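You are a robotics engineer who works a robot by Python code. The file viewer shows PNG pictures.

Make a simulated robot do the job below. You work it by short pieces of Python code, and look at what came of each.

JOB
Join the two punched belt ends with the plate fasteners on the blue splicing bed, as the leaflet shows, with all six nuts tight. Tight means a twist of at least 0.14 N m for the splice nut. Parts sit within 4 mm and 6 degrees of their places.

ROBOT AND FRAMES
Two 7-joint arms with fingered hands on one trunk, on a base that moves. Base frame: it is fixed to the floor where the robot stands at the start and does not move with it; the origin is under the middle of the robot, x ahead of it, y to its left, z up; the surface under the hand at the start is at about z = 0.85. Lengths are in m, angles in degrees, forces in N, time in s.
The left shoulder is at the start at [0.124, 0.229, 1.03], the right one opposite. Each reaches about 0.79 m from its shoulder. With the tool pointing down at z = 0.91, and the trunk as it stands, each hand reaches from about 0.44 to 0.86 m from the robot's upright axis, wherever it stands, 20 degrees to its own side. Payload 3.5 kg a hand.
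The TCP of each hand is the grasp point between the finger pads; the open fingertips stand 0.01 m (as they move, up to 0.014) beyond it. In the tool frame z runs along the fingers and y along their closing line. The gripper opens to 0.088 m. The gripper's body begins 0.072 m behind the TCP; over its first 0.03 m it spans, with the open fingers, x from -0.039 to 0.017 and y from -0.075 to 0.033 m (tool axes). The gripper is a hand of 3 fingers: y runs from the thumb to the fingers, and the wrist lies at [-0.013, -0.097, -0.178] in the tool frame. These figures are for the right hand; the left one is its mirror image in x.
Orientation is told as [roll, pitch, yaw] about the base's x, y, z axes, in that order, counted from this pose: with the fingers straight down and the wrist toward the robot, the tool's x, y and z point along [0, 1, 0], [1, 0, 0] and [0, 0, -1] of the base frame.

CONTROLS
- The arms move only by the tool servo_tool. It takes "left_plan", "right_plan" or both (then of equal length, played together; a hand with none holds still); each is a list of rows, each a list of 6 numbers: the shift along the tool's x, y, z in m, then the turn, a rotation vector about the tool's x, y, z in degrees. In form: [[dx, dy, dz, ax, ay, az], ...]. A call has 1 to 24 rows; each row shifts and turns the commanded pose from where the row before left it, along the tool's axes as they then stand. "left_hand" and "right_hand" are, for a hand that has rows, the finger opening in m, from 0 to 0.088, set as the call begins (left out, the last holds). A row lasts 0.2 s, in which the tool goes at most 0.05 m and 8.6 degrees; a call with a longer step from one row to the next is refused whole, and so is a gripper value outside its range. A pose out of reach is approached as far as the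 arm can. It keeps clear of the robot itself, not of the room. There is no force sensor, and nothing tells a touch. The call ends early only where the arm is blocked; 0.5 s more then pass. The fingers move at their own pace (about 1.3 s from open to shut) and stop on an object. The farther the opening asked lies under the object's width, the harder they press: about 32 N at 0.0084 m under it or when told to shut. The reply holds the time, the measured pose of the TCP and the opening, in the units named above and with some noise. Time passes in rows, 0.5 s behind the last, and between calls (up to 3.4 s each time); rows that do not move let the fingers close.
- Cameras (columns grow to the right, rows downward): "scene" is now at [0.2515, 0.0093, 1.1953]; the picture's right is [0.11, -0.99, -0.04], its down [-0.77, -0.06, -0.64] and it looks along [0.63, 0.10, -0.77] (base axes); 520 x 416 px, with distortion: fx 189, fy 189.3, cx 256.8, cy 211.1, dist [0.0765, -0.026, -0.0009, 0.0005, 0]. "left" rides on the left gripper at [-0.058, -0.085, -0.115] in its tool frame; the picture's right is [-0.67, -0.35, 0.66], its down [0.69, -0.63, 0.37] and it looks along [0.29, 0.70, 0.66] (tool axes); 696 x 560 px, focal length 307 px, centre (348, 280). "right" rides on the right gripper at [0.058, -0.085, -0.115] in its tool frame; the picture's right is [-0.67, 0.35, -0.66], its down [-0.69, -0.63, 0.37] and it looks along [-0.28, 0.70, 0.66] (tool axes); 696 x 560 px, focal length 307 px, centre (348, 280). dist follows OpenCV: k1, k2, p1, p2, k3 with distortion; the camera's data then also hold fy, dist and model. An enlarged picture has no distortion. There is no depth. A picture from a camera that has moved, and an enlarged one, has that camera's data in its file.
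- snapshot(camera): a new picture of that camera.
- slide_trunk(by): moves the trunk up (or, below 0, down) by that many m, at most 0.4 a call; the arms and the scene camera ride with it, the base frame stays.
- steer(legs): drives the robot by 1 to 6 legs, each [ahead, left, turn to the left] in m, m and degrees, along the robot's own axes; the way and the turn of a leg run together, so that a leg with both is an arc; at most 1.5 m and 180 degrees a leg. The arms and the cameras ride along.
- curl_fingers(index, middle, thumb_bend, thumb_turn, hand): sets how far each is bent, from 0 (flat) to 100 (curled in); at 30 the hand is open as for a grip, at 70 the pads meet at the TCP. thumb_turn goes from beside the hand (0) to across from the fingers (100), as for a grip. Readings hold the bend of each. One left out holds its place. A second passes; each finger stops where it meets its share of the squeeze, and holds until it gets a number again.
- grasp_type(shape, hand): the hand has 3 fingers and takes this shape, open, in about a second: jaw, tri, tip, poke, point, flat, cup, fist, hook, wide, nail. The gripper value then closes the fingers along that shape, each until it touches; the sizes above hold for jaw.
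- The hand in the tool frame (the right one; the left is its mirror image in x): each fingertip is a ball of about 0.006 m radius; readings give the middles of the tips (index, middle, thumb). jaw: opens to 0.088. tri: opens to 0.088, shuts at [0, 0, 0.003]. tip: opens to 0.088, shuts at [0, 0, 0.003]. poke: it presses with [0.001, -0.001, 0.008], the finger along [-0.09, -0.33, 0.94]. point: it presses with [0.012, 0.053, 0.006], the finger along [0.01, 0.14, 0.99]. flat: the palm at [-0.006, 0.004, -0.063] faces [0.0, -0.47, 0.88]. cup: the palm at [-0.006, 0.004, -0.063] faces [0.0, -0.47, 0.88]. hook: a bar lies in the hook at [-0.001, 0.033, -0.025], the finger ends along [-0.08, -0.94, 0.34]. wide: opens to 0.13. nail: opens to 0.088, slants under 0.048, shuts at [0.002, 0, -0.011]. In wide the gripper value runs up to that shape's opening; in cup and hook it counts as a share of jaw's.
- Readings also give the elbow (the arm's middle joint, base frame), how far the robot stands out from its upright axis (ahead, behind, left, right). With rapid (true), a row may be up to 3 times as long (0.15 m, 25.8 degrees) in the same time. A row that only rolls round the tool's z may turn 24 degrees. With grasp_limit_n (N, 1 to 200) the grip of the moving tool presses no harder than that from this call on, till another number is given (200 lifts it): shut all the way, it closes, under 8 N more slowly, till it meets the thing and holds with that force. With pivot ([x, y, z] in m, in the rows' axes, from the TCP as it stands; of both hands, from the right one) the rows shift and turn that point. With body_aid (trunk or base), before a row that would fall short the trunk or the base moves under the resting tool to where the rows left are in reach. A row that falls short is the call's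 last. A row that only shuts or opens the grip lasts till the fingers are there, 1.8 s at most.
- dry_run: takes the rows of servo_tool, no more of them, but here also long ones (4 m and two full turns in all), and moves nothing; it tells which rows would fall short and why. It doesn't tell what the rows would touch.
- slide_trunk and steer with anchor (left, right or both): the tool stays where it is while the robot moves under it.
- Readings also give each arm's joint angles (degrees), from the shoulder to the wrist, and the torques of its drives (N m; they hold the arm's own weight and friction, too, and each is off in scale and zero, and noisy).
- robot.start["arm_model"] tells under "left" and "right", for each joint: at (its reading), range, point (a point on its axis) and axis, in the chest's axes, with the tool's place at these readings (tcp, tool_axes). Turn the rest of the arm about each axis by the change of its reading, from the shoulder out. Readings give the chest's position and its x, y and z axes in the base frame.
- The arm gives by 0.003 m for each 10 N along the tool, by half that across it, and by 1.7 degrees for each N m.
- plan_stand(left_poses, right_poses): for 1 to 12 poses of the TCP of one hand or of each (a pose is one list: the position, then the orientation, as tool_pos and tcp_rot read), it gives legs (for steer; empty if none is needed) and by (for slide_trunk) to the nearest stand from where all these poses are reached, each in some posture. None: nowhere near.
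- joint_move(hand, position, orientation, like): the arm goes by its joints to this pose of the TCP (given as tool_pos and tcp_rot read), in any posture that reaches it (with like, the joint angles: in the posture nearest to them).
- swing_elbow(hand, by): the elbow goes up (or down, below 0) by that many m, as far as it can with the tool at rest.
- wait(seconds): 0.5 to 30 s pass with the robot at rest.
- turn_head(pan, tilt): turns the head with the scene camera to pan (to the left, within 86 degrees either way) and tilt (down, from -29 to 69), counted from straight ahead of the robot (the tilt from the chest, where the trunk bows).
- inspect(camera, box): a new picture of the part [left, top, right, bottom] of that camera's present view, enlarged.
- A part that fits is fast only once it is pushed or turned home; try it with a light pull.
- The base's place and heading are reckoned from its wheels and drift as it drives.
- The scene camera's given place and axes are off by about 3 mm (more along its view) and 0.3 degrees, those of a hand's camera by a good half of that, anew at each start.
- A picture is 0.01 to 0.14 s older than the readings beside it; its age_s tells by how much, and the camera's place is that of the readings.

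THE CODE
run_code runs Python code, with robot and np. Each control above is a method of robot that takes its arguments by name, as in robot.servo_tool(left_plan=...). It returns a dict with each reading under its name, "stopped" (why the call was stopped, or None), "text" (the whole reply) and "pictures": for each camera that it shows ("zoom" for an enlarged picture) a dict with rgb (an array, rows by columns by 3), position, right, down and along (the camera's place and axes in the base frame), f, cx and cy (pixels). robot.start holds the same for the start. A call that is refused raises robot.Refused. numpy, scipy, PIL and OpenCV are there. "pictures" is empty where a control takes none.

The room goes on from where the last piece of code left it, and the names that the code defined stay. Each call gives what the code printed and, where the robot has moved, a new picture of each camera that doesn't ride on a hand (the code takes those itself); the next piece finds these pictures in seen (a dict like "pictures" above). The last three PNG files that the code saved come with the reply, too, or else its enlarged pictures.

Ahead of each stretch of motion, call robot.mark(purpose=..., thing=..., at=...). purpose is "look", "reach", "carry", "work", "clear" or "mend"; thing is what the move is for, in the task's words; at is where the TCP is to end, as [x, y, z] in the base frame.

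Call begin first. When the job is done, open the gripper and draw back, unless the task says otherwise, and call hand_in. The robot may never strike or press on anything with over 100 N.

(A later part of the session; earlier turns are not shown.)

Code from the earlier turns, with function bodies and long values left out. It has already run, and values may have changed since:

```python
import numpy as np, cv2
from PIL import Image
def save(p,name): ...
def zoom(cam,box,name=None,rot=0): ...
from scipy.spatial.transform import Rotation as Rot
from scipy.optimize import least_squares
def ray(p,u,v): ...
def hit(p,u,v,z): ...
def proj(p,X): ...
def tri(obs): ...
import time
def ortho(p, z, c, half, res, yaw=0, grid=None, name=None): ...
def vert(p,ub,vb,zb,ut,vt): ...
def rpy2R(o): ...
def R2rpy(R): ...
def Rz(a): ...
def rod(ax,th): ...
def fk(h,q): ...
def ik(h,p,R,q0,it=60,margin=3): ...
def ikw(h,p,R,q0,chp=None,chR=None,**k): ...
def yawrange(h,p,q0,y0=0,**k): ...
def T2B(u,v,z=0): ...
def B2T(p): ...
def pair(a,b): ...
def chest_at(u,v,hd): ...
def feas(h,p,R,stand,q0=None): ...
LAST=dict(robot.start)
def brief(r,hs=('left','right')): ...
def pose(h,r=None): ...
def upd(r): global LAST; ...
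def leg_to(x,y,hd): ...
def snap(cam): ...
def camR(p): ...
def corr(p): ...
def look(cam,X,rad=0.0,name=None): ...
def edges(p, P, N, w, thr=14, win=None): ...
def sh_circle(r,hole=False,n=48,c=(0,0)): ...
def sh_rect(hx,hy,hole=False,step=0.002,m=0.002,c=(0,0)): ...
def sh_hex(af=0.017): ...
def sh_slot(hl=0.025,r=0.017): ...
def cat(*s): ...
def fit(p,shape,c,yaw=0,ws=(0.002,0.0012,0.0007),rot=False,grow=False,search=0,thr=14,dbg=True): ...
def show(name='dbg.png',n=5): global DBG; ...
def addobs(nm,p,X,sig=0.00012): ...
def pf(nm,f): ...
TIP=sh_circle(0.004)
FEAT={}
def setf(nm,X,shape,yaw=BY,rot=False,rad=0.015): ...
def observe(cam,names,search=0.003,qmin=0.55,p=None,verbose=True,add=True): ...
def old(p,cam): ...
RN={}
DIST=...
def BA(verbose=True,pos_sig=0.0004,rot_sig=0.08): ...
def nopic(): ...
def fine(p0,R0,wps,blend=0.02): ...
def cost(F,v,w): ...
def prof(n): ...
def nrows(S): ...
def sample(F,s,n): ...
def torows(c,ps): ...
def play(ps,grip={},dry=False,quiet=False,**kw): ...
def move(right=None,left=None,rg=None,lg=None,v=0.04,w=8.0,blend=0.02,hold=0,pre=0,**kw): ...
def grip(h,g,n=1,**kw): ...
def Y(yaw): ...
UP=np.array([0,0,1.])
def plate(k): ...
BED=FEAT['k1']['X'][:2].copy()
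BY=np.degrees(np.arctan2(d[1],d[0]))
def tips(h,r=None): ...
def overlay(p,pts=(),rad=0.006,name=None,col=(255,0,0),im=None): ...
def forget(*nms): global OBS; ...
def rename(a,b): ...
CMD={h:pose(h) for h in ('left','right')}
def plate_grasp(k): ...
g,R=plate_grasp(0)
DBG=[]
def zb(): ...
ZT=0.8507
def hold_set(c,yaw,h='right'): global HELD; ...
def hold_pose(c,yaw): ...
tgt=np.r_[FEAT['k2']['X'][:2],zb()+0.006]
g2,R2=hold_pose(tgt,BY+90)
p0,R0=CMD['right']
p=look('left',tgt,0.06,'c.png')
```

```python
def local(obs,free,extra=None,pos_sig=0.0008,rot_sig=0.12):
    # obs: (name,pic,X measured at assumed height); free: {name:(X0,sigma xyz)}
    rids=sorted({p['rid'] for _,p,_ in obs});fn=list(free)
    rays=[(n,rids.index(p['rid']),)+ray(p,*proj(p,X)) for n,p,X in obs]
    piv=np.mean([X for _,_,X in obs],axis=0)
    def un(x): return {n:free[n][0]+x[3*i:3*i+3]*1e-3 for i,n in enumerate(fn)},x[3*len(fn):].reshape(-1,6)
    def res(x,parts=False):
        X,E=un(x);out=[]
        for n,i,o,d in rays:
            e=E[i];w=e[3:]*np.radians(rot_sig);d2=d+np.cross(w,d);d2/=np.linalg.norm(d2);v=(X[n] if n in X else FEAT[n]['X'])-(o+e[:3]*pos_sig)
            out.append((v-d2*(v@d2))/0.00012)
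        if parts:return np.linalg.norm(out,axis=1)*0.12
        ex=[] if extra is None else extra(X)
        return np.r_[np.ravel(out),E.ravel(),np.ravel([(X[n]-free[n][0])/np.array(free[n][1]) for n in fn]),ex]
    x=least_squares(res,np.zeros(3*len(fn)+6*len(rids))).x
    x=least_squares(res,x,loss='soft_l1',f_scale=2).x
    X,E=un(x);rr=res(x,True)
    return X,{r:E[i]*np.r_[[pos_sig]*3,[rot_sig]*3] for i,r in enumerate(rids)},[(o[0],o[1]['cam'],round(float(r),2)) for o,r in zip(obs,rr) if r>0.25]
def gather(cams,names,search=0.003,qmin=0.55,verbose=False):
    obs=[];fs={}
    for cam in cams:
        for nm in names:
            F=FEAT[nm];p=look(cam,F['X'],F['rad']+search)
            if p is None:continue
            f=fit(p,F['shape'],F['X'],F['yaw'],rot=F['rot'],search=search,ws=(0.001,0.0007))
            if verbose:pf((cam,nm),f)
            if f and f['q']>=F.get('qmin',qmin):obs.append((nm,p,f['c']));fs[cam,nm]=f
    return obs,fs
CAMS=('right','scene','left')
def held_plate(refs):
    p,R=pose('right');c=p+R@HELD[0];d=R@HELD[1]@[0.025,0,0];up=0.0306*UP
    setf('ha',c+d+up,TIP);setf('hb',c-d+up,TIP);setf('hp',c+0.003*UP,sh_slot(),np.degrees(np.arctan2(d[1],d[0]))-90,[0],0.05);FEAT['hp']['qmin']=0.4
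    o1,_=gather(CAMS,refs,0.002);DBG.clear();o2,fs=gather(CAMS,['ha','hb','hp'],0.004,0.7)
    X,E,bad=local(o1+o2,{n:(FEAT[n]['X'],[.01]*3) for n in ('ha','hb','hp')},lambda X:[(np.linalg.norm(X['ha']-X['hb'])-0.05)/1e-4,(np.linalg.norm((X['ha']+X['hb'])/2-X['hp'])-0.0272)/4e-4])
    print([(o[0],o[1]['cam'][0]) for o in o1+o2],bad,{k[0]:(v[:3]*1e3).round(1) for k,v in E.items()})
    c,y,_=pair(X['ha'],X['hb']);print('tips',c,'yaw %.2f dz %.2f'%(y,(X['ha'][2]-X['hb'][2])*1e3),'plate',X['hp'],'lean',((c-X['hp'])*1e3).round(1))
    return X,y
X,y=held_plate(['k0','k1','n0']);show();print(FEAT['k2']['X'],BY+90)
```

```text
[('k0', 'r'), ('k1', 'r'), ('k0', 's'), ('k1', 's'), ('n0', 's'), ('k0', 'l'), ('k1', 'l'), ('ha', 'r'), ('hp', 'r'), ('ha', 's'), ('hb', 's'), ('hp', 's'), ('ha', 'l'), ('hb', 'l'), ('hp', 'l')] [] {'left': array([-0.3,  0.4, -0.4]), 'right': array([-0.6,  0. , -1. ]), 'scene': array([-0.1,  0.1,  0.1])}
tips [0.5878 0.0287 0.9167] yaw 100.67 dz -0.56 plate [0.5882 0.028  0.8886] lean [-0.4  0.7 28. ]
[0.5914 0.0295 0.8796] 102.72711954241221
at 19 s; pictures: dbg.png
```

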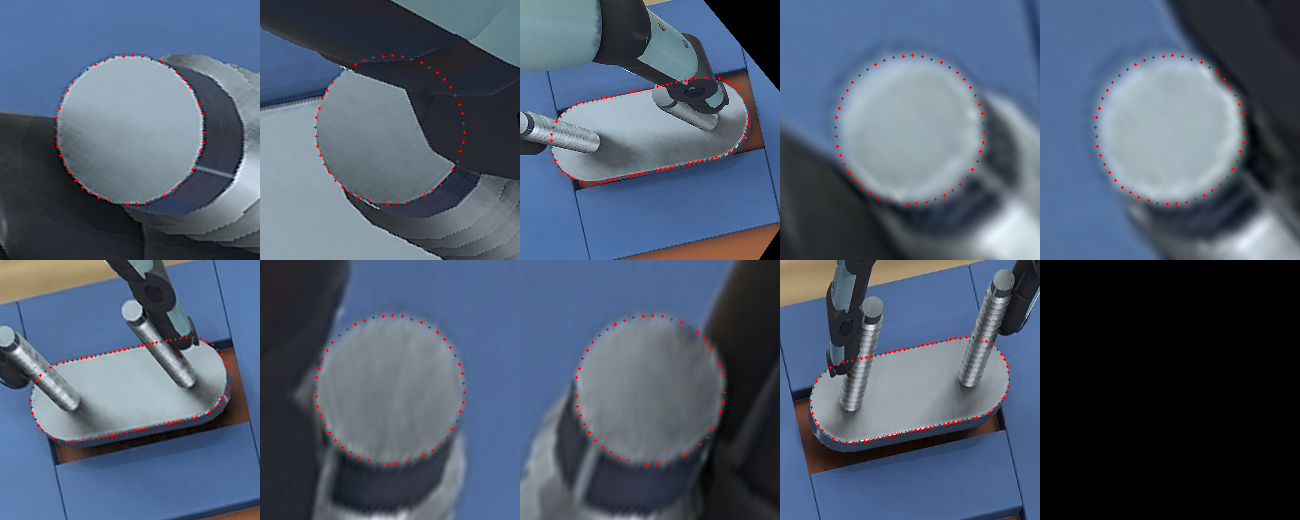

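```python
def hold_meas(c,yaw,h='right'):
    global HELD
    p,R=pose(h);HELD=(R.T@(np.array(c)-p),R.T@Rz(yaw))
def hold_pose(c,yaw):
    R=Y(yaw+yawdiff());return np.array(c)-R@HELD[0],R
def yawdiff():
    v=Y(0)@HELD[1]@[1,0,0];return -np.degrees(np.arctan2(v[1],v[0]))
def plate_base(X):
    c=(X['ha']+X['hb'])/2;return np.r_[(0.4*c+0.6*X['hp'])[:2],X['hp'][2]-0.003]
hold_meas(plate_base(X),y)
tgt=np.r_[FEAT['k2']['X'][:2],zb()-0.003];g2,R2=hold_pose(tgt,BY+90);print(g2-CMD['right'][0],R2rpy(R2))
move(right=[(g2+0.006*UP,R2),(g2,R2)],v=0.004,blend=0.002,hold=1)
X,y=held_plate(['k0','k1','n0']);show();print(FEAT['k2']['X'],BY+90);p=look('right',tgt,0.06,'a.png')
```

```text
[ 0.0002  0.0006 -0.009 ] [  0.      0.    105.654]
t=20.5 right pos [0.5898 0.0301 0.9024] err [-1.9 -0.1  2. ] rot [0.2, 0.2, 105.8] rerr [-0.2  0.1  0.1] gap 0.0546 bend [46.0, 100.0, 44.0, 99.0]
[('k0', 'r'), ('k1', 'r'), ('k0', 's'), ('k1', 's'), ('n0', 's'), ('k0', 'l'), ('k1', 'l'), ('n0', 'l'), ('ha', 'r'), ('hp', 'r'), ('hp', 's'), ('hp', 'l')] [('k1', 'right', 0.31)] {'left': array([ 0.5, -0.6, -0.5]), 'right': array([-0.8,  0.1, -0.2]), 'scene': array([-0.3, -0.2, -0. ])}
tips [0.59   0.0295 0.9092] yaw 101.55 dz 0.64 plate [0.588  0.029  0.8821] lean [ 2.   0.5 27.1]
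[0.5914 0.0295 0.8796] 102.72711954241221
at 21 s; pictures: scene, dbg.png, a.png
```

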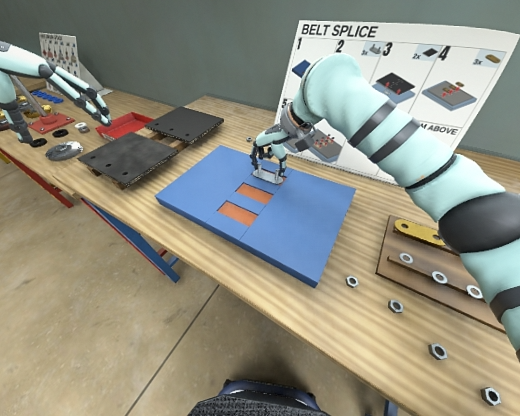

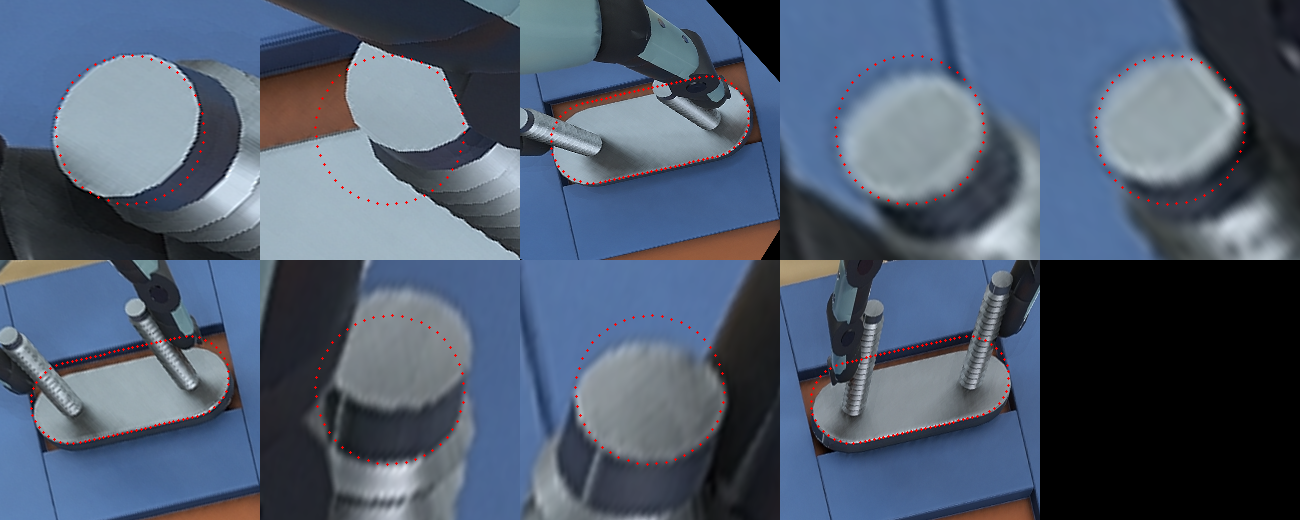

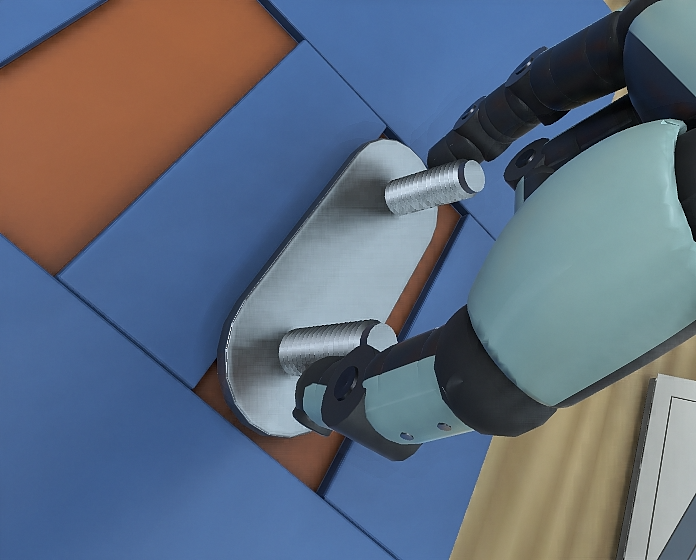

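```python
p,R=CMD['right'];CMD['right']=(p+[-0.0019,-0.0001,0],Rz(0.4)@R)
p,R=CMD['right'];U=Rz(BY)@[1,0,0];V=Rz(BY)@[0,1,0]
R3=Rz(0.3)@R
move(right=[(p+0.003*U+0.004*UP,R3),(p+0.003*U+0.0003*UP,R3)],v=0.003,blend=0.001,hold=1)
X,y=held_plate(['k0','k1','n0']);show();print(FEAT['k2']['X'],BY+90);p=look('right',tgt,0.06,'a.png')
```

```text
t=21.6 right pos [0.5937 0.0307 0.9008] err [ 1.  -0.1  0.1] rot [-0.4, 0.1, 106.2] rerr [ 0.  -0.4 -0.2] gap 0.0546 bend [46.0, 100.0, 44.0, 99.0]
[('k0', 'r'), ('k1', 'r'), ('k0', 's'), ('k1', 's'), ('n0', 's'), ('k0', 'l'), ('k1', 'l'), ('n0', 'l'), ('ha', 'r'), ('hp', 'r'), ('hp', 's'), ('hp', 'l')] [('k1', 'right', 0.36)] {'left': array([ 0.6, -0.9, -0.8]), 'right': array([-0.1, -0.4,  0. ]), 'scene': array([ 0. , -0.2,  0.1])}
tips [0.5938 0.0305 0.9088] yaw 102.59 dz 1.12 plate [0.5917 0.0303 0.8817] lean [ 2.2  0.2 27.1]
[0.5914 0.0295 0.8796] 102.72711954241221
at 22 s; pictures: scene, dbg.png, a.png
```

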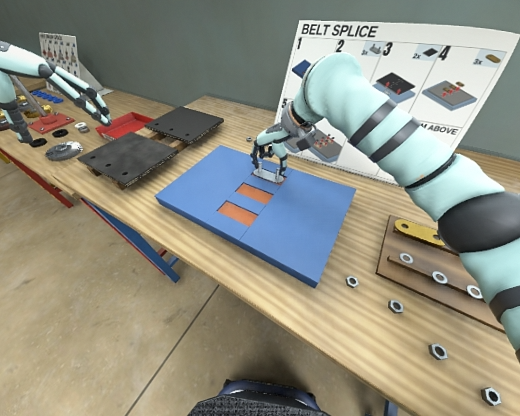

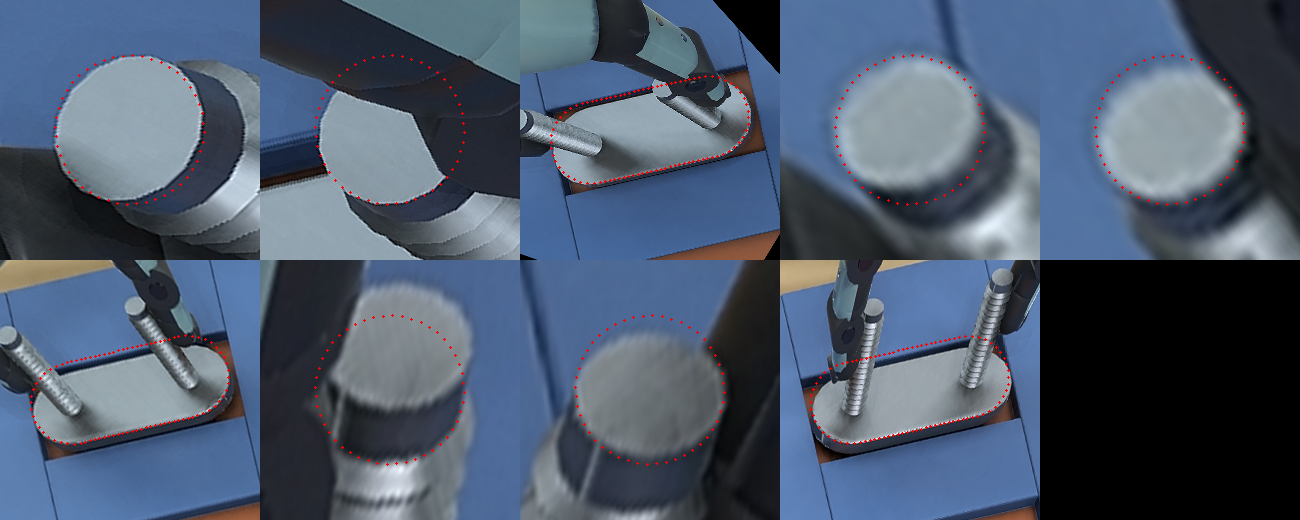

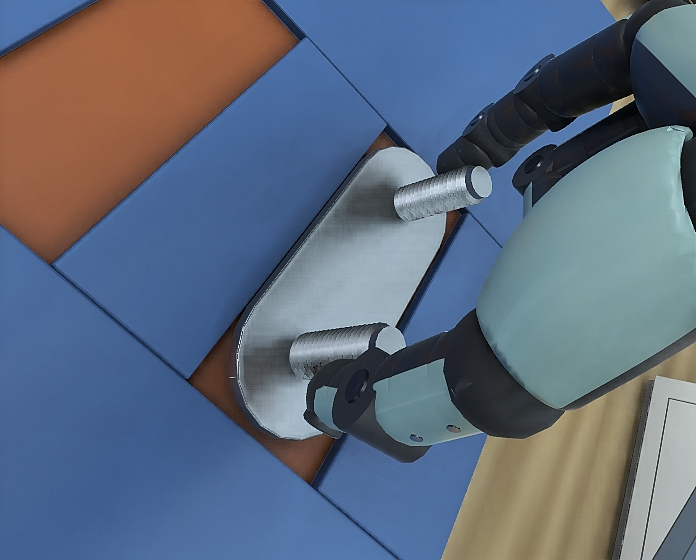

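```python
robot.mark(purpose='clear',thing='stud plate 1',at=(CMD['right'][0]+0.03*UP).tolist())
grip('right',0.08)
def seated(k,refs,cams=CAMS):
    c=FEAT['k%d'%k]['X'];a,b='s%da'%k,'s%db'%k
    setf(a,c+0.025*V+0.0275*UP,TIP);setf(b,c-0.025*V+0.0275*UP,TIP)
    o1,_=gather(cams,refs,0.002);DBG.clear();o2,fs=gather(cams,[a,b],0.003,0.7)
    X,E,bad=local(o1+o2,{n:(FEAT[n]['X'],[.01,.01,.003]) for n in (a,b)},lambda X:[(np.linalg.norm(X[a]-X[b])-0.05)/1e-4])
    print([(o[0],o[1]['cam'][0]) for o in o1+o2],bad)
    for n in (a,b):FEAT[n]['X']=X[n];print(n,X[n],'uv',(B2T(X[n])*1e3).round(2))
    for n,p,x in o1+o2:addobs(n,p,x)
    DIST.append((a,b,0.05,1e-4))
seated(2,['k0','k1','n0']);show();p=look('right',tgt,0.06,'a.png');print(B2T(FEAT['k2']['X']))
```

```text
t=23.6 right pos [0.5925 0.0313 0.9011] err [-0.2  0.5  0.4] rot [-0.4, 0.1, 106.2] rerr [ 0.  -0.4 -0.2] gap 0.0794 bend [33.0, 93.0, 33.0, 98.0]
[('k1', 'r'), ('k0', 's'), ('k1', 's'), ('n0', 's'), ('k0', 'l'), ('k1', 'l'), ('s2a', 'r')] []
s2a [0.5882 0.0569 0.9077] uv [73.2 26.2]
s2b [0.5965 0.0076 0.9071] uv [ 70.39 -23.72]
[ 0.0702 -0.0012]
at 24 s; pictures: scene, dbg.png, a.png
```

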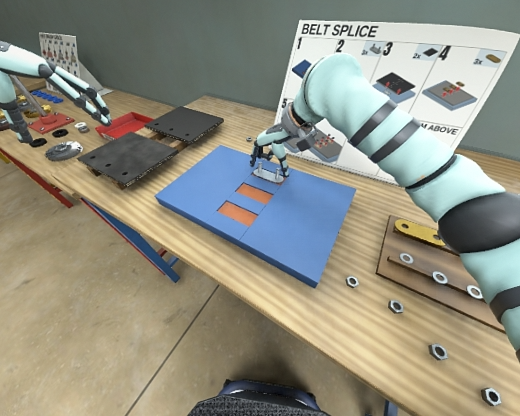

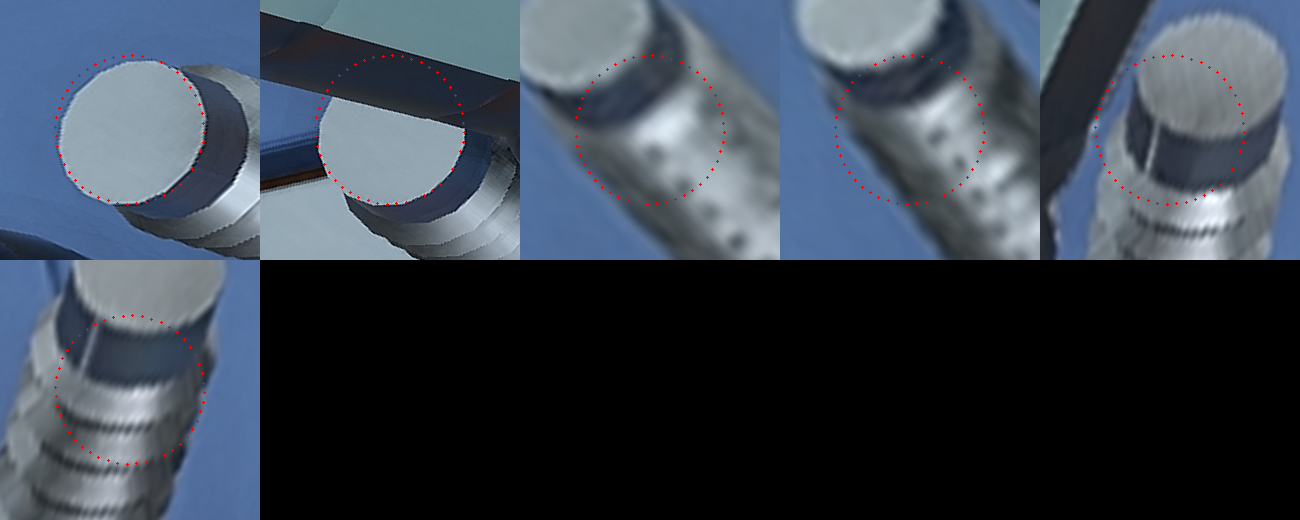

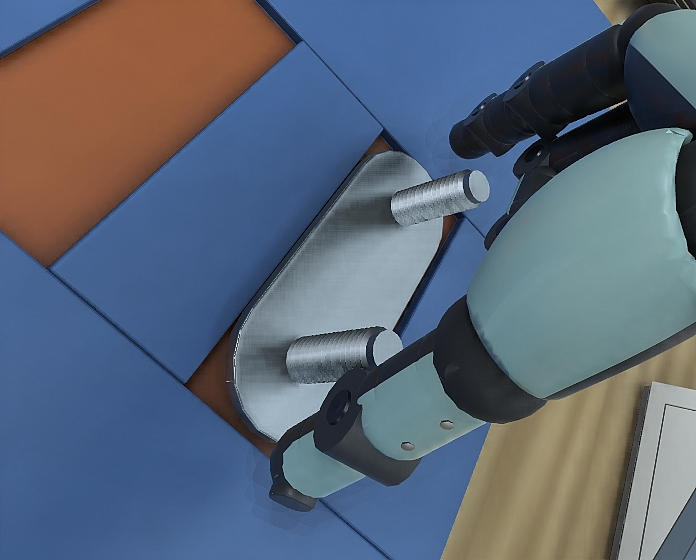

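```python
forget('s2a','s2b')
ps=look('scene',tgt+0.008*UP,0.05,'a.png');pl=look('left',tgt+0.008*UP,0.05,'b.png');pr=look('right',tgt+0.008*UP,0.06)
k2=FEAT['k2']['X']
Image.fromarray(np.vstack([ortho(p,zb(),k2,(0.028,0.052),0.00018,BY,0.01) for p in (ps,pl,pr)])).save('c.png')
```

```text
at 24 s; pictures: a.png, b.png, c.png
```

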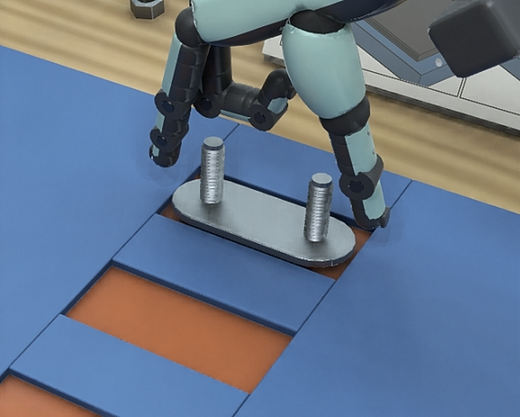

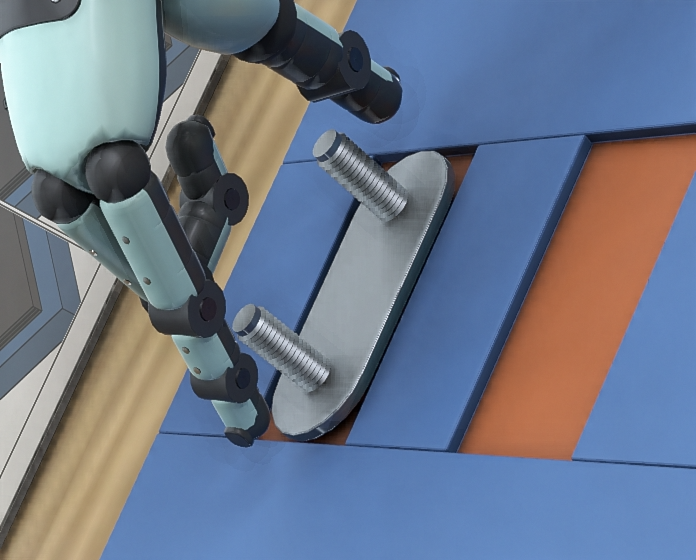

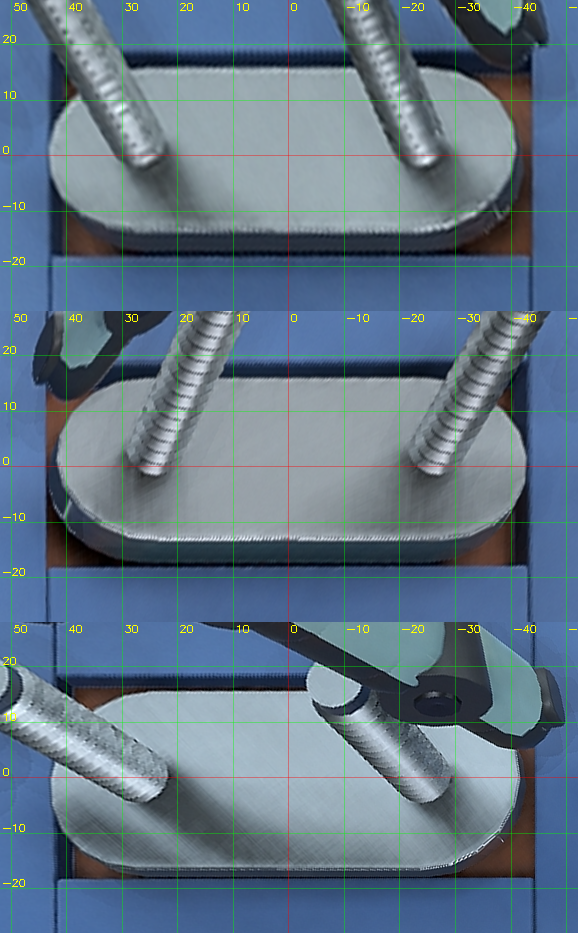

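```python
def m3(shape,z=0,c=(0,0)):
    P,N=shape;return np.c_[P+np.array(c),np.full(len(P),z)],np.c_[N,np.zeros(len(N))]
def cat3(*s): return np.vstack([x[0] for x in s]),np.vstack([x[1] for x in s])
def adj(p,e):
    q=dict(p);q['position']=p['position']+e[:3];R=Rot.from_rotvec(np.radians(e[3:])).as_matrix()
    for k in ('right','down','along'):q[k]=R@p[k]
    return q
def camfix(cams,refs,search=0.002):
    o,_=gather(cams,refs,search);DBG.clear()
    X,E,bad=local(o,{})
    print('refs',[(x[0],x[1]['cam'][0]) for x in o],bad,{k[0][0]:(v[:3]*1e3).round(1).tolist() for k,v in E.items()})
    return {c:E.get((c,LAST['clock']),np.zeros(6)) for c in cams},o
def fit6(pics,model,c,R,ws=(0.002,0.0012,0.0007,0.0005),tilt_sig=10,z_sig=0.01,yaw_sig=20,thr=14,dbg=True,size=330):
    c=np.array(c,float);R=R.copy();P0,N0=model;T0=np.cross([0,0,1.],N0);c00=c.copy();R00_=R.copy()
    for w in ws:
        P=P0@R.T+c;N=N0@R.T;T=T0@R.T;data=[]
        for p in pics:
            d=edges(p,P,N,w,thr);ok=~np.isnan(d)
            if ok.sum()==0:continue
            m=proj(p,P[ok]+d[ok,None]*N[ok]);t=proj(p,P[ok]+1e-3*T[ok])-proj(p,P[ok]);t/=np.linalg.norm(t,axis=1)[:,None]
            sc=((P[ok]-p['position'])@p['along'])/p['f']
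            data.append((p,ok,m,np.c_[-t[:,1],t[:,0]]*sc[:,None]))
        def res(x,parts=False):
            Rn=Rot.from_rotvec(np.radians(x[3:])).as_matrix()@R;Pn=P0@Rn.T+c+x[:3]*1e-3
            o=[((proj(p,Pn[ok])-m)*n).sum(1)/(w/6) for p,ok,m,n in data]
            if parts:return [a*w/6 for a in o]
            rv=np.degrees(Rot.from_matrix(Rn@R00_.T).as_rotvec())
            return np.r_[np.concatenate(o),rv[:2]/tilt_sig,rv[2]/yaw_sig,(c[2]+x[2]*1e-3-c00[2])/z_sig]
        n=sum(d[1].sum() for d in data)
        def loss(z):
            r=np.array([np.log1p(z),1/(1+z),-1/(1+z)**2]);r[0,n:]=z[n:];r[1,n:]=1;r[2,n:]=0;return r
        x=least_squares(res,np.zeros(6),loss=loss).x;rr=res(x,True)
        R=Rot.from_rotvec(np.radians(x[3:])).as_matrix()@R;c=c+x[:3]*1e-3
    q={d[0]['cam'][0]+str(i):round(float((np.abs(r)<0.0002).sum()/len(P0)),2) for i,(d,r) in enumerate(zip(data,rr))}
    if dbg:
        for p in pics:
            uv=proj(p,P0@R.T+c);lo=uv.min(0);hi=uv.max(0);m=(lo+hi)/2;s=size/((hi-lo).max()*1.5)
            M=np.array([[s,0,size/2-s*m[0]],[0,s,size/2-s*m[1]]]);im=cv2.warpAffine(p['rgb'],M,(size,size),flags=cv2.INTER_CUBIC)
            for a in uv@M[:,:2].T+M[:,2]: cv2.circle(im,(int(round(a[0])),int(round(a[1]))),1,(255,0,0),-1)
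            DBG.append(im)
    return c,R,q
def show(name='dbg.png',n=5,size=260):
    global DBG
    if not DBG:return
    L=[cv2.resize(x,(size,size),interpolation=cv2.INTER_AREA) for x in DBG];n=min(n,len(L))
    while len(L)%n:L.append(np.zeros_like(L[0]))
    Image.fromarray(np.vstack([np.hstack(L[i:i+n]) for i in range(0,len(L),n)])).save(name);DBG=[]
def desc(c,R,q=None,ref=None):
    e=Rot.from_matrix(Rz(-BY)@R).as_euler('xyz',degrees=True);d=Rz(-BY)@(c-(np.r_[BED,zb()] if ref is None else ref))
    print('c',c,'uvz mm',(d*1e3).round(2),'roll/pitch/yaw',e.round(2),q)
MPLATE=cat3(m3(sh_slot()),m3(sh_circle(0.004,n=24),0.0275,(0,0.025)),m3(sh_circle(0.004,n=24),0.0275,(0,-0.025)))
E,_=camfix(CAMS,['k0','k1','n0'])
pics=[adj(p,E[p['cam']]) for p in (ps,pl,pr)]
c,R,q=fit6(pics,MPLATE,k2+Rz(BY)@[-0.0008,0,0.002],Rz(BY)@Rot.from_euler('y',7,degrees=True).as_matrix());desc(c,R,q,k2);show(size=330)
```

```text
refs [('k0', 's'), ('k1', 's'), ('n0', 's'), ('k0', 'l'), ('k1', 'l')] [] {'l': [0.0, -0.1, -0.1], 's': [-0.3, 0.1, -0.0]}
c [0.5903 0.0296 0.8814] uvz mm [-0.99  0.34  1.79] roll/pitch/yaw [-0.05  7.69 -0.12] {'s0': 0.58, 'l1': 0.83, 'r2': 0.39}
at 24 s; pictures: dbg.png
```

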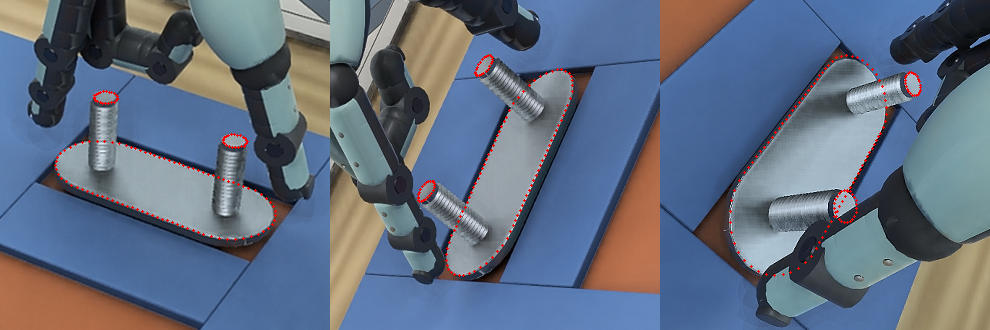

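```python
r=upd(robot.wait(seconds=0.5))
def plate_pose(k,refs,c=None,R=None,cams=('scene','left'),ws=(0.003,0.002,0.0012,0.0007,0.0005)):
    kk=FEAT['k%d'%k]['X'];E,_=camfix(cams,refs)
    c=kk-0.0005*UP if c is None else c;R=Rz(BY) if R is None else R
    pics=[adj(look(cam,c+0.01*UP,0.052),E[cam]) for cam in cams]
    c,R,q=fit6(pics,MPLATE,c,R,ws=ws);desc(c,R,q,kk);return c,R
c,R=plate_pose(2,['k0','k1','n0'],c,R);show(size=330)
```

```text
refs [('k0', 's'), ('k1', 's'), ('n0', 's'), ('k0', 'l'), ('k1', 'l'), ('n0', 'l')] [] {'l': [0.3, -1.0, -0.4], 's': [-0.2, 0.1, -0.0]}
c [0.5896 0.0299 0.8819] uvz mm [-1.62  0.71  2.27] roll/pitch/yaw [ 0.07  7.42 -0.11] {'s0': 0.81, 'l1': 0.81}
at 24 s; pictures: scene, dbg.png
```

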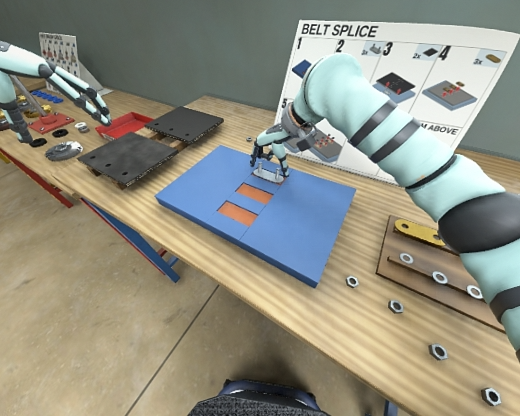

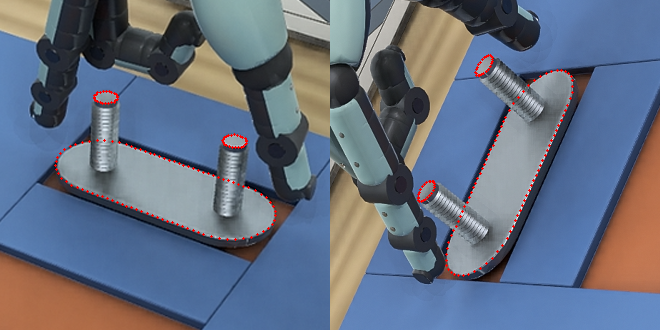

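```python
p,R=CMD['right']
robot.mark(purpose='mend',thing='stud plate 1',at=(p+0.0016*U).tolist())
grip('right',0.0,grasp_limit_n=6)
c,Rp=plate_pose(2,['k0','k1','n0'],c,Rz(BY)@Rot.from_euler('y',7,degrees=True).as_matrix(),cams=CAMS);show(size=330)
```

```text
t=25.8 right pos [0.5928 0.0313 0.9009] err [0.1 0.5 0.2] rot [-0.3, 0.2, 106.2] rerr [-0.1 -0.3 -0.2] gap 0.0541 bend [46.0, 97.0, 44.0, 100.0]
refs [('k1', 'r'), ('k0', 's'), ('k1', 's'), ('n0', 's'), ('k0', 'l'), ('k1', 'l'), ('n0', 'l')] [] {'l': [0.4, -1.0, -0.4], 'r': [-0.6, 0.5, 0.5], 's': [-0.0, 0.1, 0.1]}
c [0.5898 0.0297 0.8819] uvz mm [-1.47  0.48  2.28] roll/pitch/yaw [ 0.05  7.33 -0.88] {'r0': 0.55, 's1': 0.82, 'l2': 0.8}
at 26 s; pictures: scene, dbg.png
```

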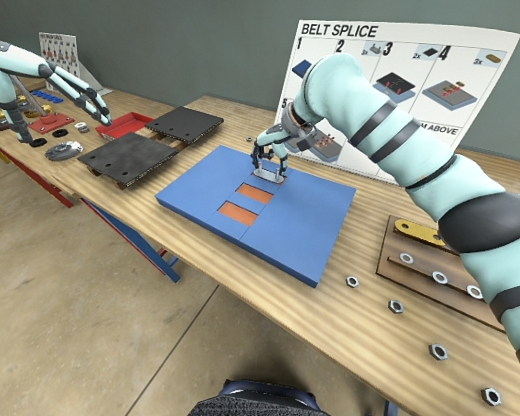

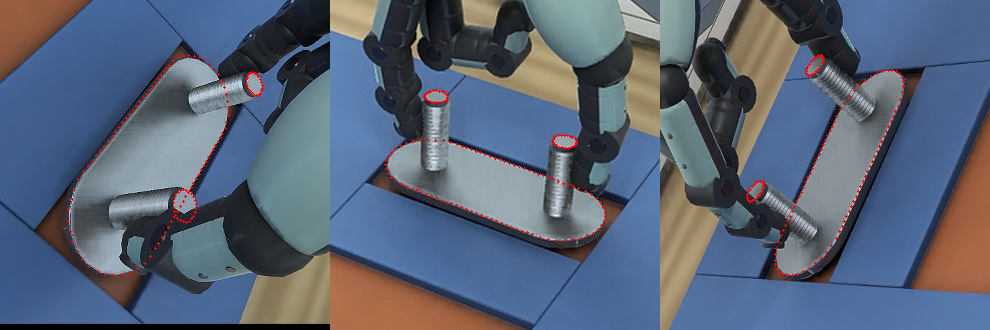

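```python
p,R=CMD['right'];R3=Rz(0.8)@R;d=0.002*U-0.0004*V
move(right=[(p+0.002*UP+0.3*d,R3),(p+d+0.001*UP,R3),(p+d-0.0003*UP,R3)],v=0.002,blend=0.0005,hold=1)
c,Rp=plate_pose(2,['k0','k1','n0'],c+d,Rp,cams=CAMS);show(size=330)
```

```text
t=27.0 right pos [0.5947 0.0308 0.9012] err [-0.  -0.   0.8] rot [-0.2, 0.1, 107.0] rerr [-0.  -0.2 -0.2] gap 0.0546 bend [46.0, 100.0, 44.0, 100.0]
refs [('k0', 'r'), ('k1', 'r'), ('k0', 's'), ('k1', 's'), ('n0', 's'), ('k0', 'l'), ('k1', 'l'), ('n0', 'l')] [] {'l': [0.3, -0.7, -0.3], 'r': [0.0, 0.4, -1.0], 's': [-0.0, 0.0, 0.2]}
c [0.5927 0.0302 0.8806] uvz mm [1.45 0.38 1.06] roll/pitch/yaw [-0.34  5.53 -0.36] {'r0': 0.51, 's1': 0.67, 'l2': 0.65}
at 27 s; pictures: scene, dbg.png
```

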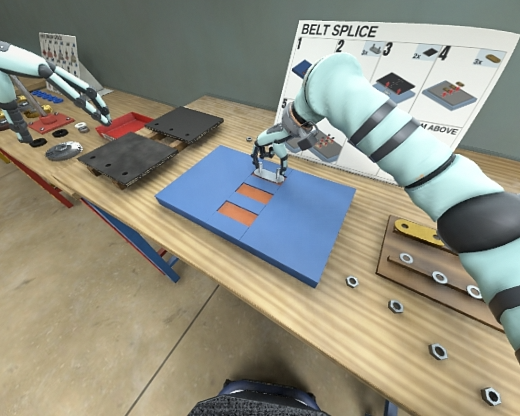

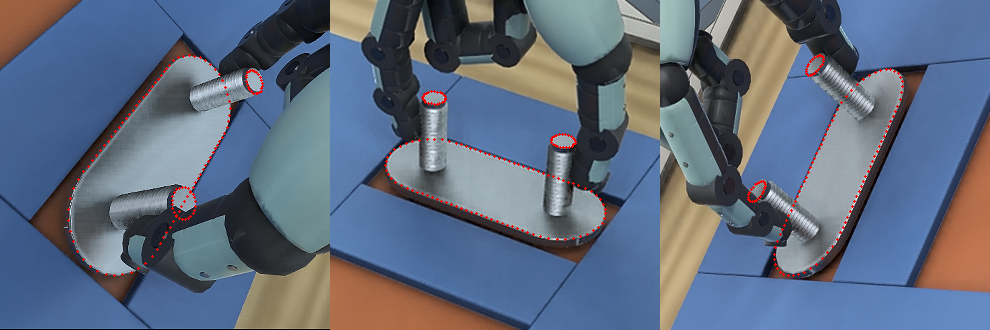

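```python
p,R=CMD['right']
move(right=[(p-0.0024*U-0.0012*UP,Rz(0.3)@R)],v=0.002,hold=1)
c,Rp=plate_pose(2,['k0','k1','n0'],c-0.0008*U-0.0012*UP,Rz(BY)@Rot.from_euler('y',1,degrees=True).as_matrix(),cams=CAMS);show(size=330)
```

```text
t=27.7 right pos [0.5938 0.0305 0.8996] err [1.4 0.2 0.4] rot [-0.2, 0.2, 107.0] rerr [-0.1 -0.3 -0.5] gap 0.0546 bend [46.0, 100.0, 44.0, 100.0]
refs [('k0', 'r'), ('k1', 'r'), ('k0', 's'), ('k1', 's'), ('n0', 's'), ('k0', 'l'), ('k1', 'l'), ('n0', 'l')] [] {'l': [0.4, -1.0, -0.4], 'r': [-1.3, 1.1, -0.8], 's': [-0.2, 0.1, 0.0]}
c [0.5914 0.0298 0.8798] uvz mm [0.1  0.23 0.16] roll/pitch/yaw [-0.23  0.63 -0.05] {'r0': 0.55, 's1': 0.75, 'l2': 0.72}
at 28 s; pictures: scene, dbg.png
```

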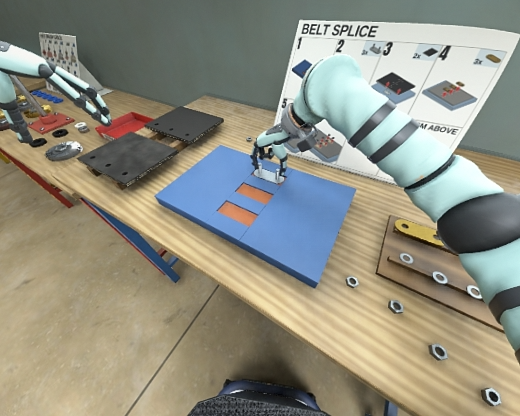

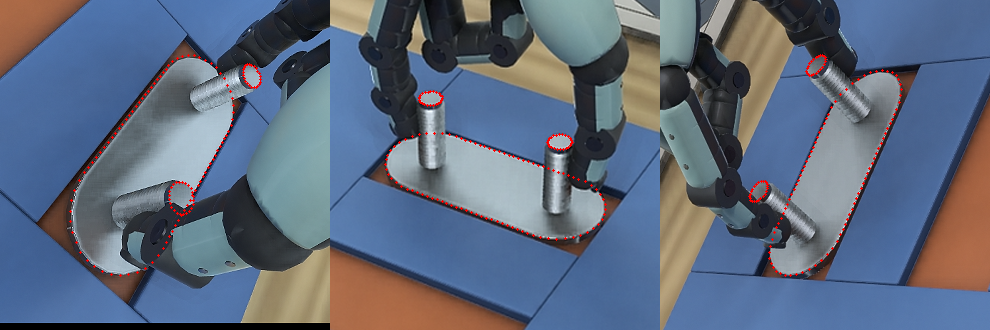

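```python
p,R=CMD['right']
robot.mark(purpose='clear',thing='stud plate 1',at=(p+0.035*UP).tolist())
g,Rg=plate_grasp(1)
grip('right',0.08)
robot.mark(purpose='reach',thing='stud plate 2',at=g.tolist())
move(right=[(p+0.045*UP,R),(g+0.06*UP,Rg),(g+0.025*UP,Rg)],v=0.045,blend=0.02,hold=1)
c,Rp=plate_pose(2,['k0','k1','n0']);show(size=330)
o1,_=gather(CAMS,['t0','t1','w1','w2','w3','w0'],0.002);DBG.clear();o2,_=gather(CAMS,['p1a','p1b','p2a','p2b'],0.003,0.7,True);show('a.png')
for n,p_,x in o1+o2:addobs(n,p_,x)
BA(['p1a','p1b','p2a','p2b'],pos_sig=0.0006,rot_sig=0.1);print(RN['right',LAST['clock']]*1e3)
```

```text
t=29.3 right pos [0.5937 0.0304 0.8997] err [1.3 0.1 0.5] rot [-0.2, 0.2, 107.0] rerr [-0.1 -0.3 -0.5] gap 0.0772 bend [34.0, 93.0, 33.0, 98.0]
t=33.4 right pos [ 0.7788 -0.3797  0.9005] err [-2.7 -2.1  1. ] rot [0.0, 0.0, 97.1] rerr [0. 0. 0.] gap 0.0772 bend [34.0, 93.0, 33.0, 98.0]
refs [('k0', 's'), ('k1', 's'), ('n0', 's'), ('k0', 'l'), ('k1', 'l'), ('n0', 'l')] [] {'l': [0.4, -0.2, -0.5], 's': [-0.2, 0.3, 0.2]}
c [0.5909 0.0299 0.8801] uvz mm [-0.42  0.48  0.5 ] roll/pitch/yaw [-0.12  0.71 -0.15] {'s0': 0.78, 'l1': 0.82}
('right', 'p1a') [ 0.7778 -0.3513  0.8814] yaw 12.80 g 0.00 q 0.98 rms 0.05
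('right', 'p1b') [ 0.784  -0.401   0.8814] yaw 12.80 g 0.00 q 0.98 rms 0.07
('scene', 'p1a') [ 0.7787 -0.3522  0.8814] yaw 12.80 g 0.00 q 0.98 rms 0.08
('scene', 'p1b') [ 0.7846 -0.4019  0.8814] yaw 12.80 g 0.00 q 1.00 rms 0.08
('left', 'p1a') [ 0.78   -0.3555  0.8814] yaw 12.80 g 0.00 q 0.88 rms 0.10
BA n=104 rms 0.071 max 0.21 [] reading noise 0.32 0.031
scene [-0.73 -1.89  0.57] [-0.09  0.   -0.03] +- [0.6  0.77 0.91]
left [ 1.38 -1.12 -2.96] [-0.03 -0.05 -0.15] +- [0.75 0.67 0.87]
right [-0.87 -0.52  0.89] [-0.24 -0.07 -0.01] +- [0.73 0.6  0.85]
{0: array([-1.39,  2.35, -0.14])}
p1a [ 0.7779 -0.3518  0.8817] [0.58 0.57 1.04] 12.8
p1b [ 0.784  -0.4013  0.8817] [0.6  0.59 1.05] 12.8
p2a [ 0.873  -0.434   0.8817] [0.74 0.7  1.05] 12.8
p2b [ 0.8887 -0.4815  0.8817] [0.76 0.73 1.06] 12.8
[ 0.326  -0.2728  0.0079 -1.0894 -0.6246 -0.61  ]
at 33 s; pictures: scene, dbg.png, a.png
```

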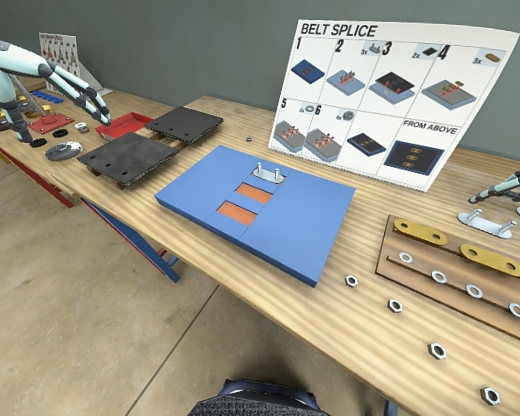

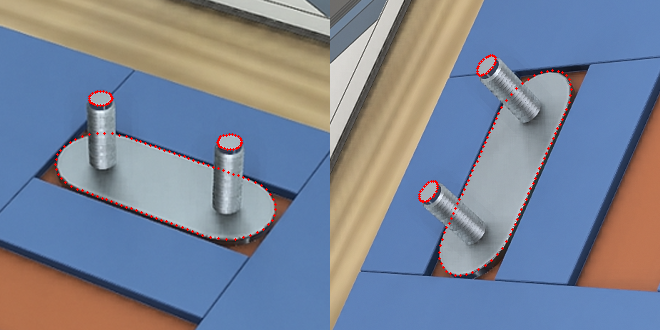

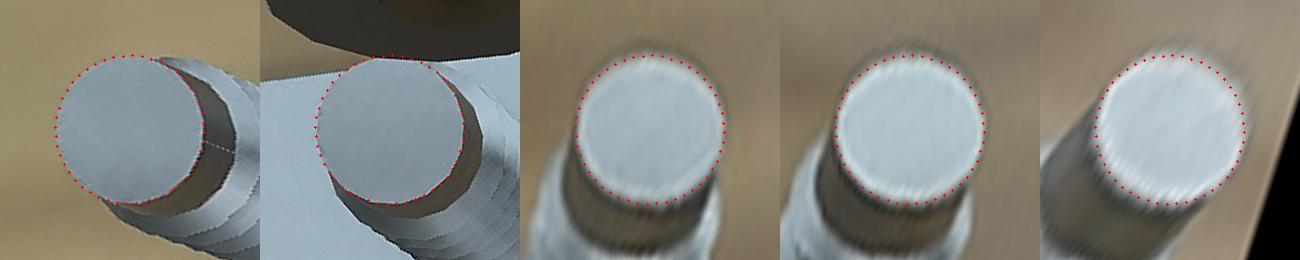

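```python
r=robot.dry_run(right_plan=[[0,0,0,0,0,0]]);print({k:v for k,v in r.items() if k!='pictures'})
print('reading',tips('right'));p,R=CMD['right'];print('my cmd',p+np.array(LAST['right_fingertips'])@R.T)
r=robot.dry_run(right_plan=[[0,1.0,0,0,0,0]]);print(r['text'])
print('reading',tips('right')+pose('right')[1][:,1]);print('my cmd',p+np.array(LAST['right_fingertips'])@R.T+R[:,1])
```

```text
{'stopped': None, 'text': 'every row is in reach\nright fingertips at the last pose, as now bent (base frame): [[0.775, -0.334, 0.897], [0.788, -0.381, 0.94], [0.786, -0.425, 0.898]]', 'every row is in reach': '', 'right fingertips at the last pose, as now bent (base frame)': [[0.775, -0.334, 0.897], [0.788, -0.381, 0.94], [0.786, -0.425, 0.898]]}
reading [[ 0.773  -0.3353  0.8968]
 [ 0.7878 -0.3819  0.9403]
 [ 0.7849 -0.4264  0.8974]]
my cmd [[ 0.7757 -0.3331  0.8958]
 [ 0.7905 -0.3798  0.9393]
 [ 0.7875 -0.4243  0.8964]]
right hand would fall short: row 1 (row 1: the arm is stretched; short by 0.58 m and 0.0 degrees; no clear posture reaches the last pose from here; it does with the base 0.424 m ahead and 0.424 to the left; with body_aid the robot looks for a place from which the rows are in reach)
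right fingertips at the last pose, as now bent (base frame): [[0.655, 0.659, 0.897], [0.669, 0.612, 0.94], [0.666, 0.568, 0.898]]
reading [[0.6494 0.6571 0.8968]
 [0.6642 0.6104 0.9403]
 [0.6613 0.5659 0.8974]]
my cmd [[0.6529 0.6593 0.8958]
 [0.6677 0.6127 0.9393]
 [0.6648 0.5682 0.8964]]
at 33 s; pictures: scene
```

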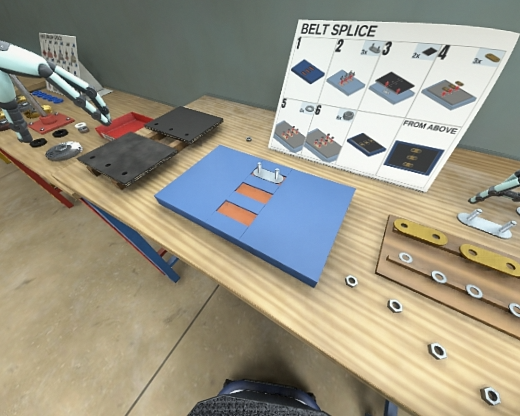

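```python
rng=np.random.default_rng(0)
def sync(hs=('right',),n=6,L=0.5,verbose=True):
    for h in hs:
        T=np.array(LAST[h+'_fingertips']);A=[];B=[]
        for i in range(n):
            d=np.zeros(3);d[i%2]=L*(1 if (i//2)%2 else -1);d+=rng.uniform(-0.02,0.02,3);d[2]-=0.05
            r=robot.dry_run(**{h+'_plan':[[*map(float,d),0,0,0]]})
            A.append(T+d);B.append(r[h+' fingertips at the last pose, as now bent (base frame)'])
        A=np.vstack(A);B=np.vstack(B);ra,_=Rot.align_vectors(B-B.mean(0),A-A.mean(0));R=ra.as_matrix();p=B.mean(0)-R@A.mean(0)
        if verbose:print('sync',h,'true-my',((p-CMD[h][0])*1e3).round(2),np.degrees(Rot.from_matrix(R@CMD[h][1].T).as_rotvec()).round(2),'reading-true',((pose(h)[0]-p)*1e3).round(2),np.degrees(Rot.from_matrix(pose(h)[1]@R.T).as_rotvec()).round(2),'rms %.2f'%(np.sqrt(((A@R.T+p-B)**2).mean())*1e3))
        CMD[h]=(p,R)
t0=time.time();sync(('right','left'),8);print(time.time()-t0);sync(('right',),8)
```

```text
sync right true-my [-1.59 -0.85  1.02] [ 0.02  0.   -0.2 ] reading-true [-1.07 -1.28 -0.02] [-0.02 -0.    0.24] rms 0.41
sync left true-my [ 0.57  2.01 -0.11] [0.2  0.01 0.17] reading-true [ 0.33 -1.11 -1.09] [-0.08  0.05 -0.17] rms 0.41
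12.779143333435059
sync right true-my [0.04 0.05 0.15] [-0.02 -0.02 -0.  ] reading-true [-1.11 -1.34 -0.18] [0.   0.02 0.25] rms 0.41
at 33 s; pictures: scene
```

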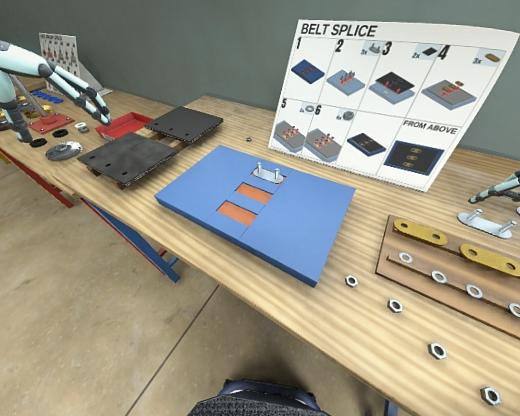

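```python
def err(h='right'): return pose(h)[0]-CMD[h][0]
def plate_grasp(k):
    c,y=plate(k);R=Y(y);return np.r_[c[:2],0.8752]-R@[0.0001,0.0003,0],R
g,Rg=plate_grasp(1);e=err()*[1,1,0]
move(right=[(g-0.7*e+0.012*UP,Rg),(g-0.7*e,Rg)],v=0.015,blend=0.005)
sync(n=4)
def inhand(X,h='right'):
    p,R=pose(h);return (R.T@(X-p)*1e3).round(1)
o,_=gather(['right'],['p1a','p1b'],0.002,0.45);print([(n,inhand(x)) for n,_,x in o],LAST['right_fingertips']);DBG.clear()
p=look('right',pose('right')[0],0.05);overlay(p,tips('right'),name='a.png');
```

```text
t=34.3 right pos [ 0.7816 -0.3762  0.8748] err [-0.2 -0.3 -0.4] rot [0.0, -0.1, 97.1] rerr [0.1 0.  0.1] gap 0.0772 bend [34.0, 93.0, 33.0, 98.0]
sync right true-my [ 0.01 -0.01 -0.15] [-0.03  0.01 -0.01] reading-true [-0.24 -0.29 -0.25] [0.12 0.   0.1 ] rms 0.45
[('p1a', array([ 0. , 25.2, -6.8])), ('p1b', array([  0.1, -25.1,  -6.9]))] [[0.0003, 0.0448, 0.0037], [-0.0087, -0.0033, -0.0398], [-0.0003, -0.0471, 0.0031]]
at 34 s; pictures: scene, a.png
```

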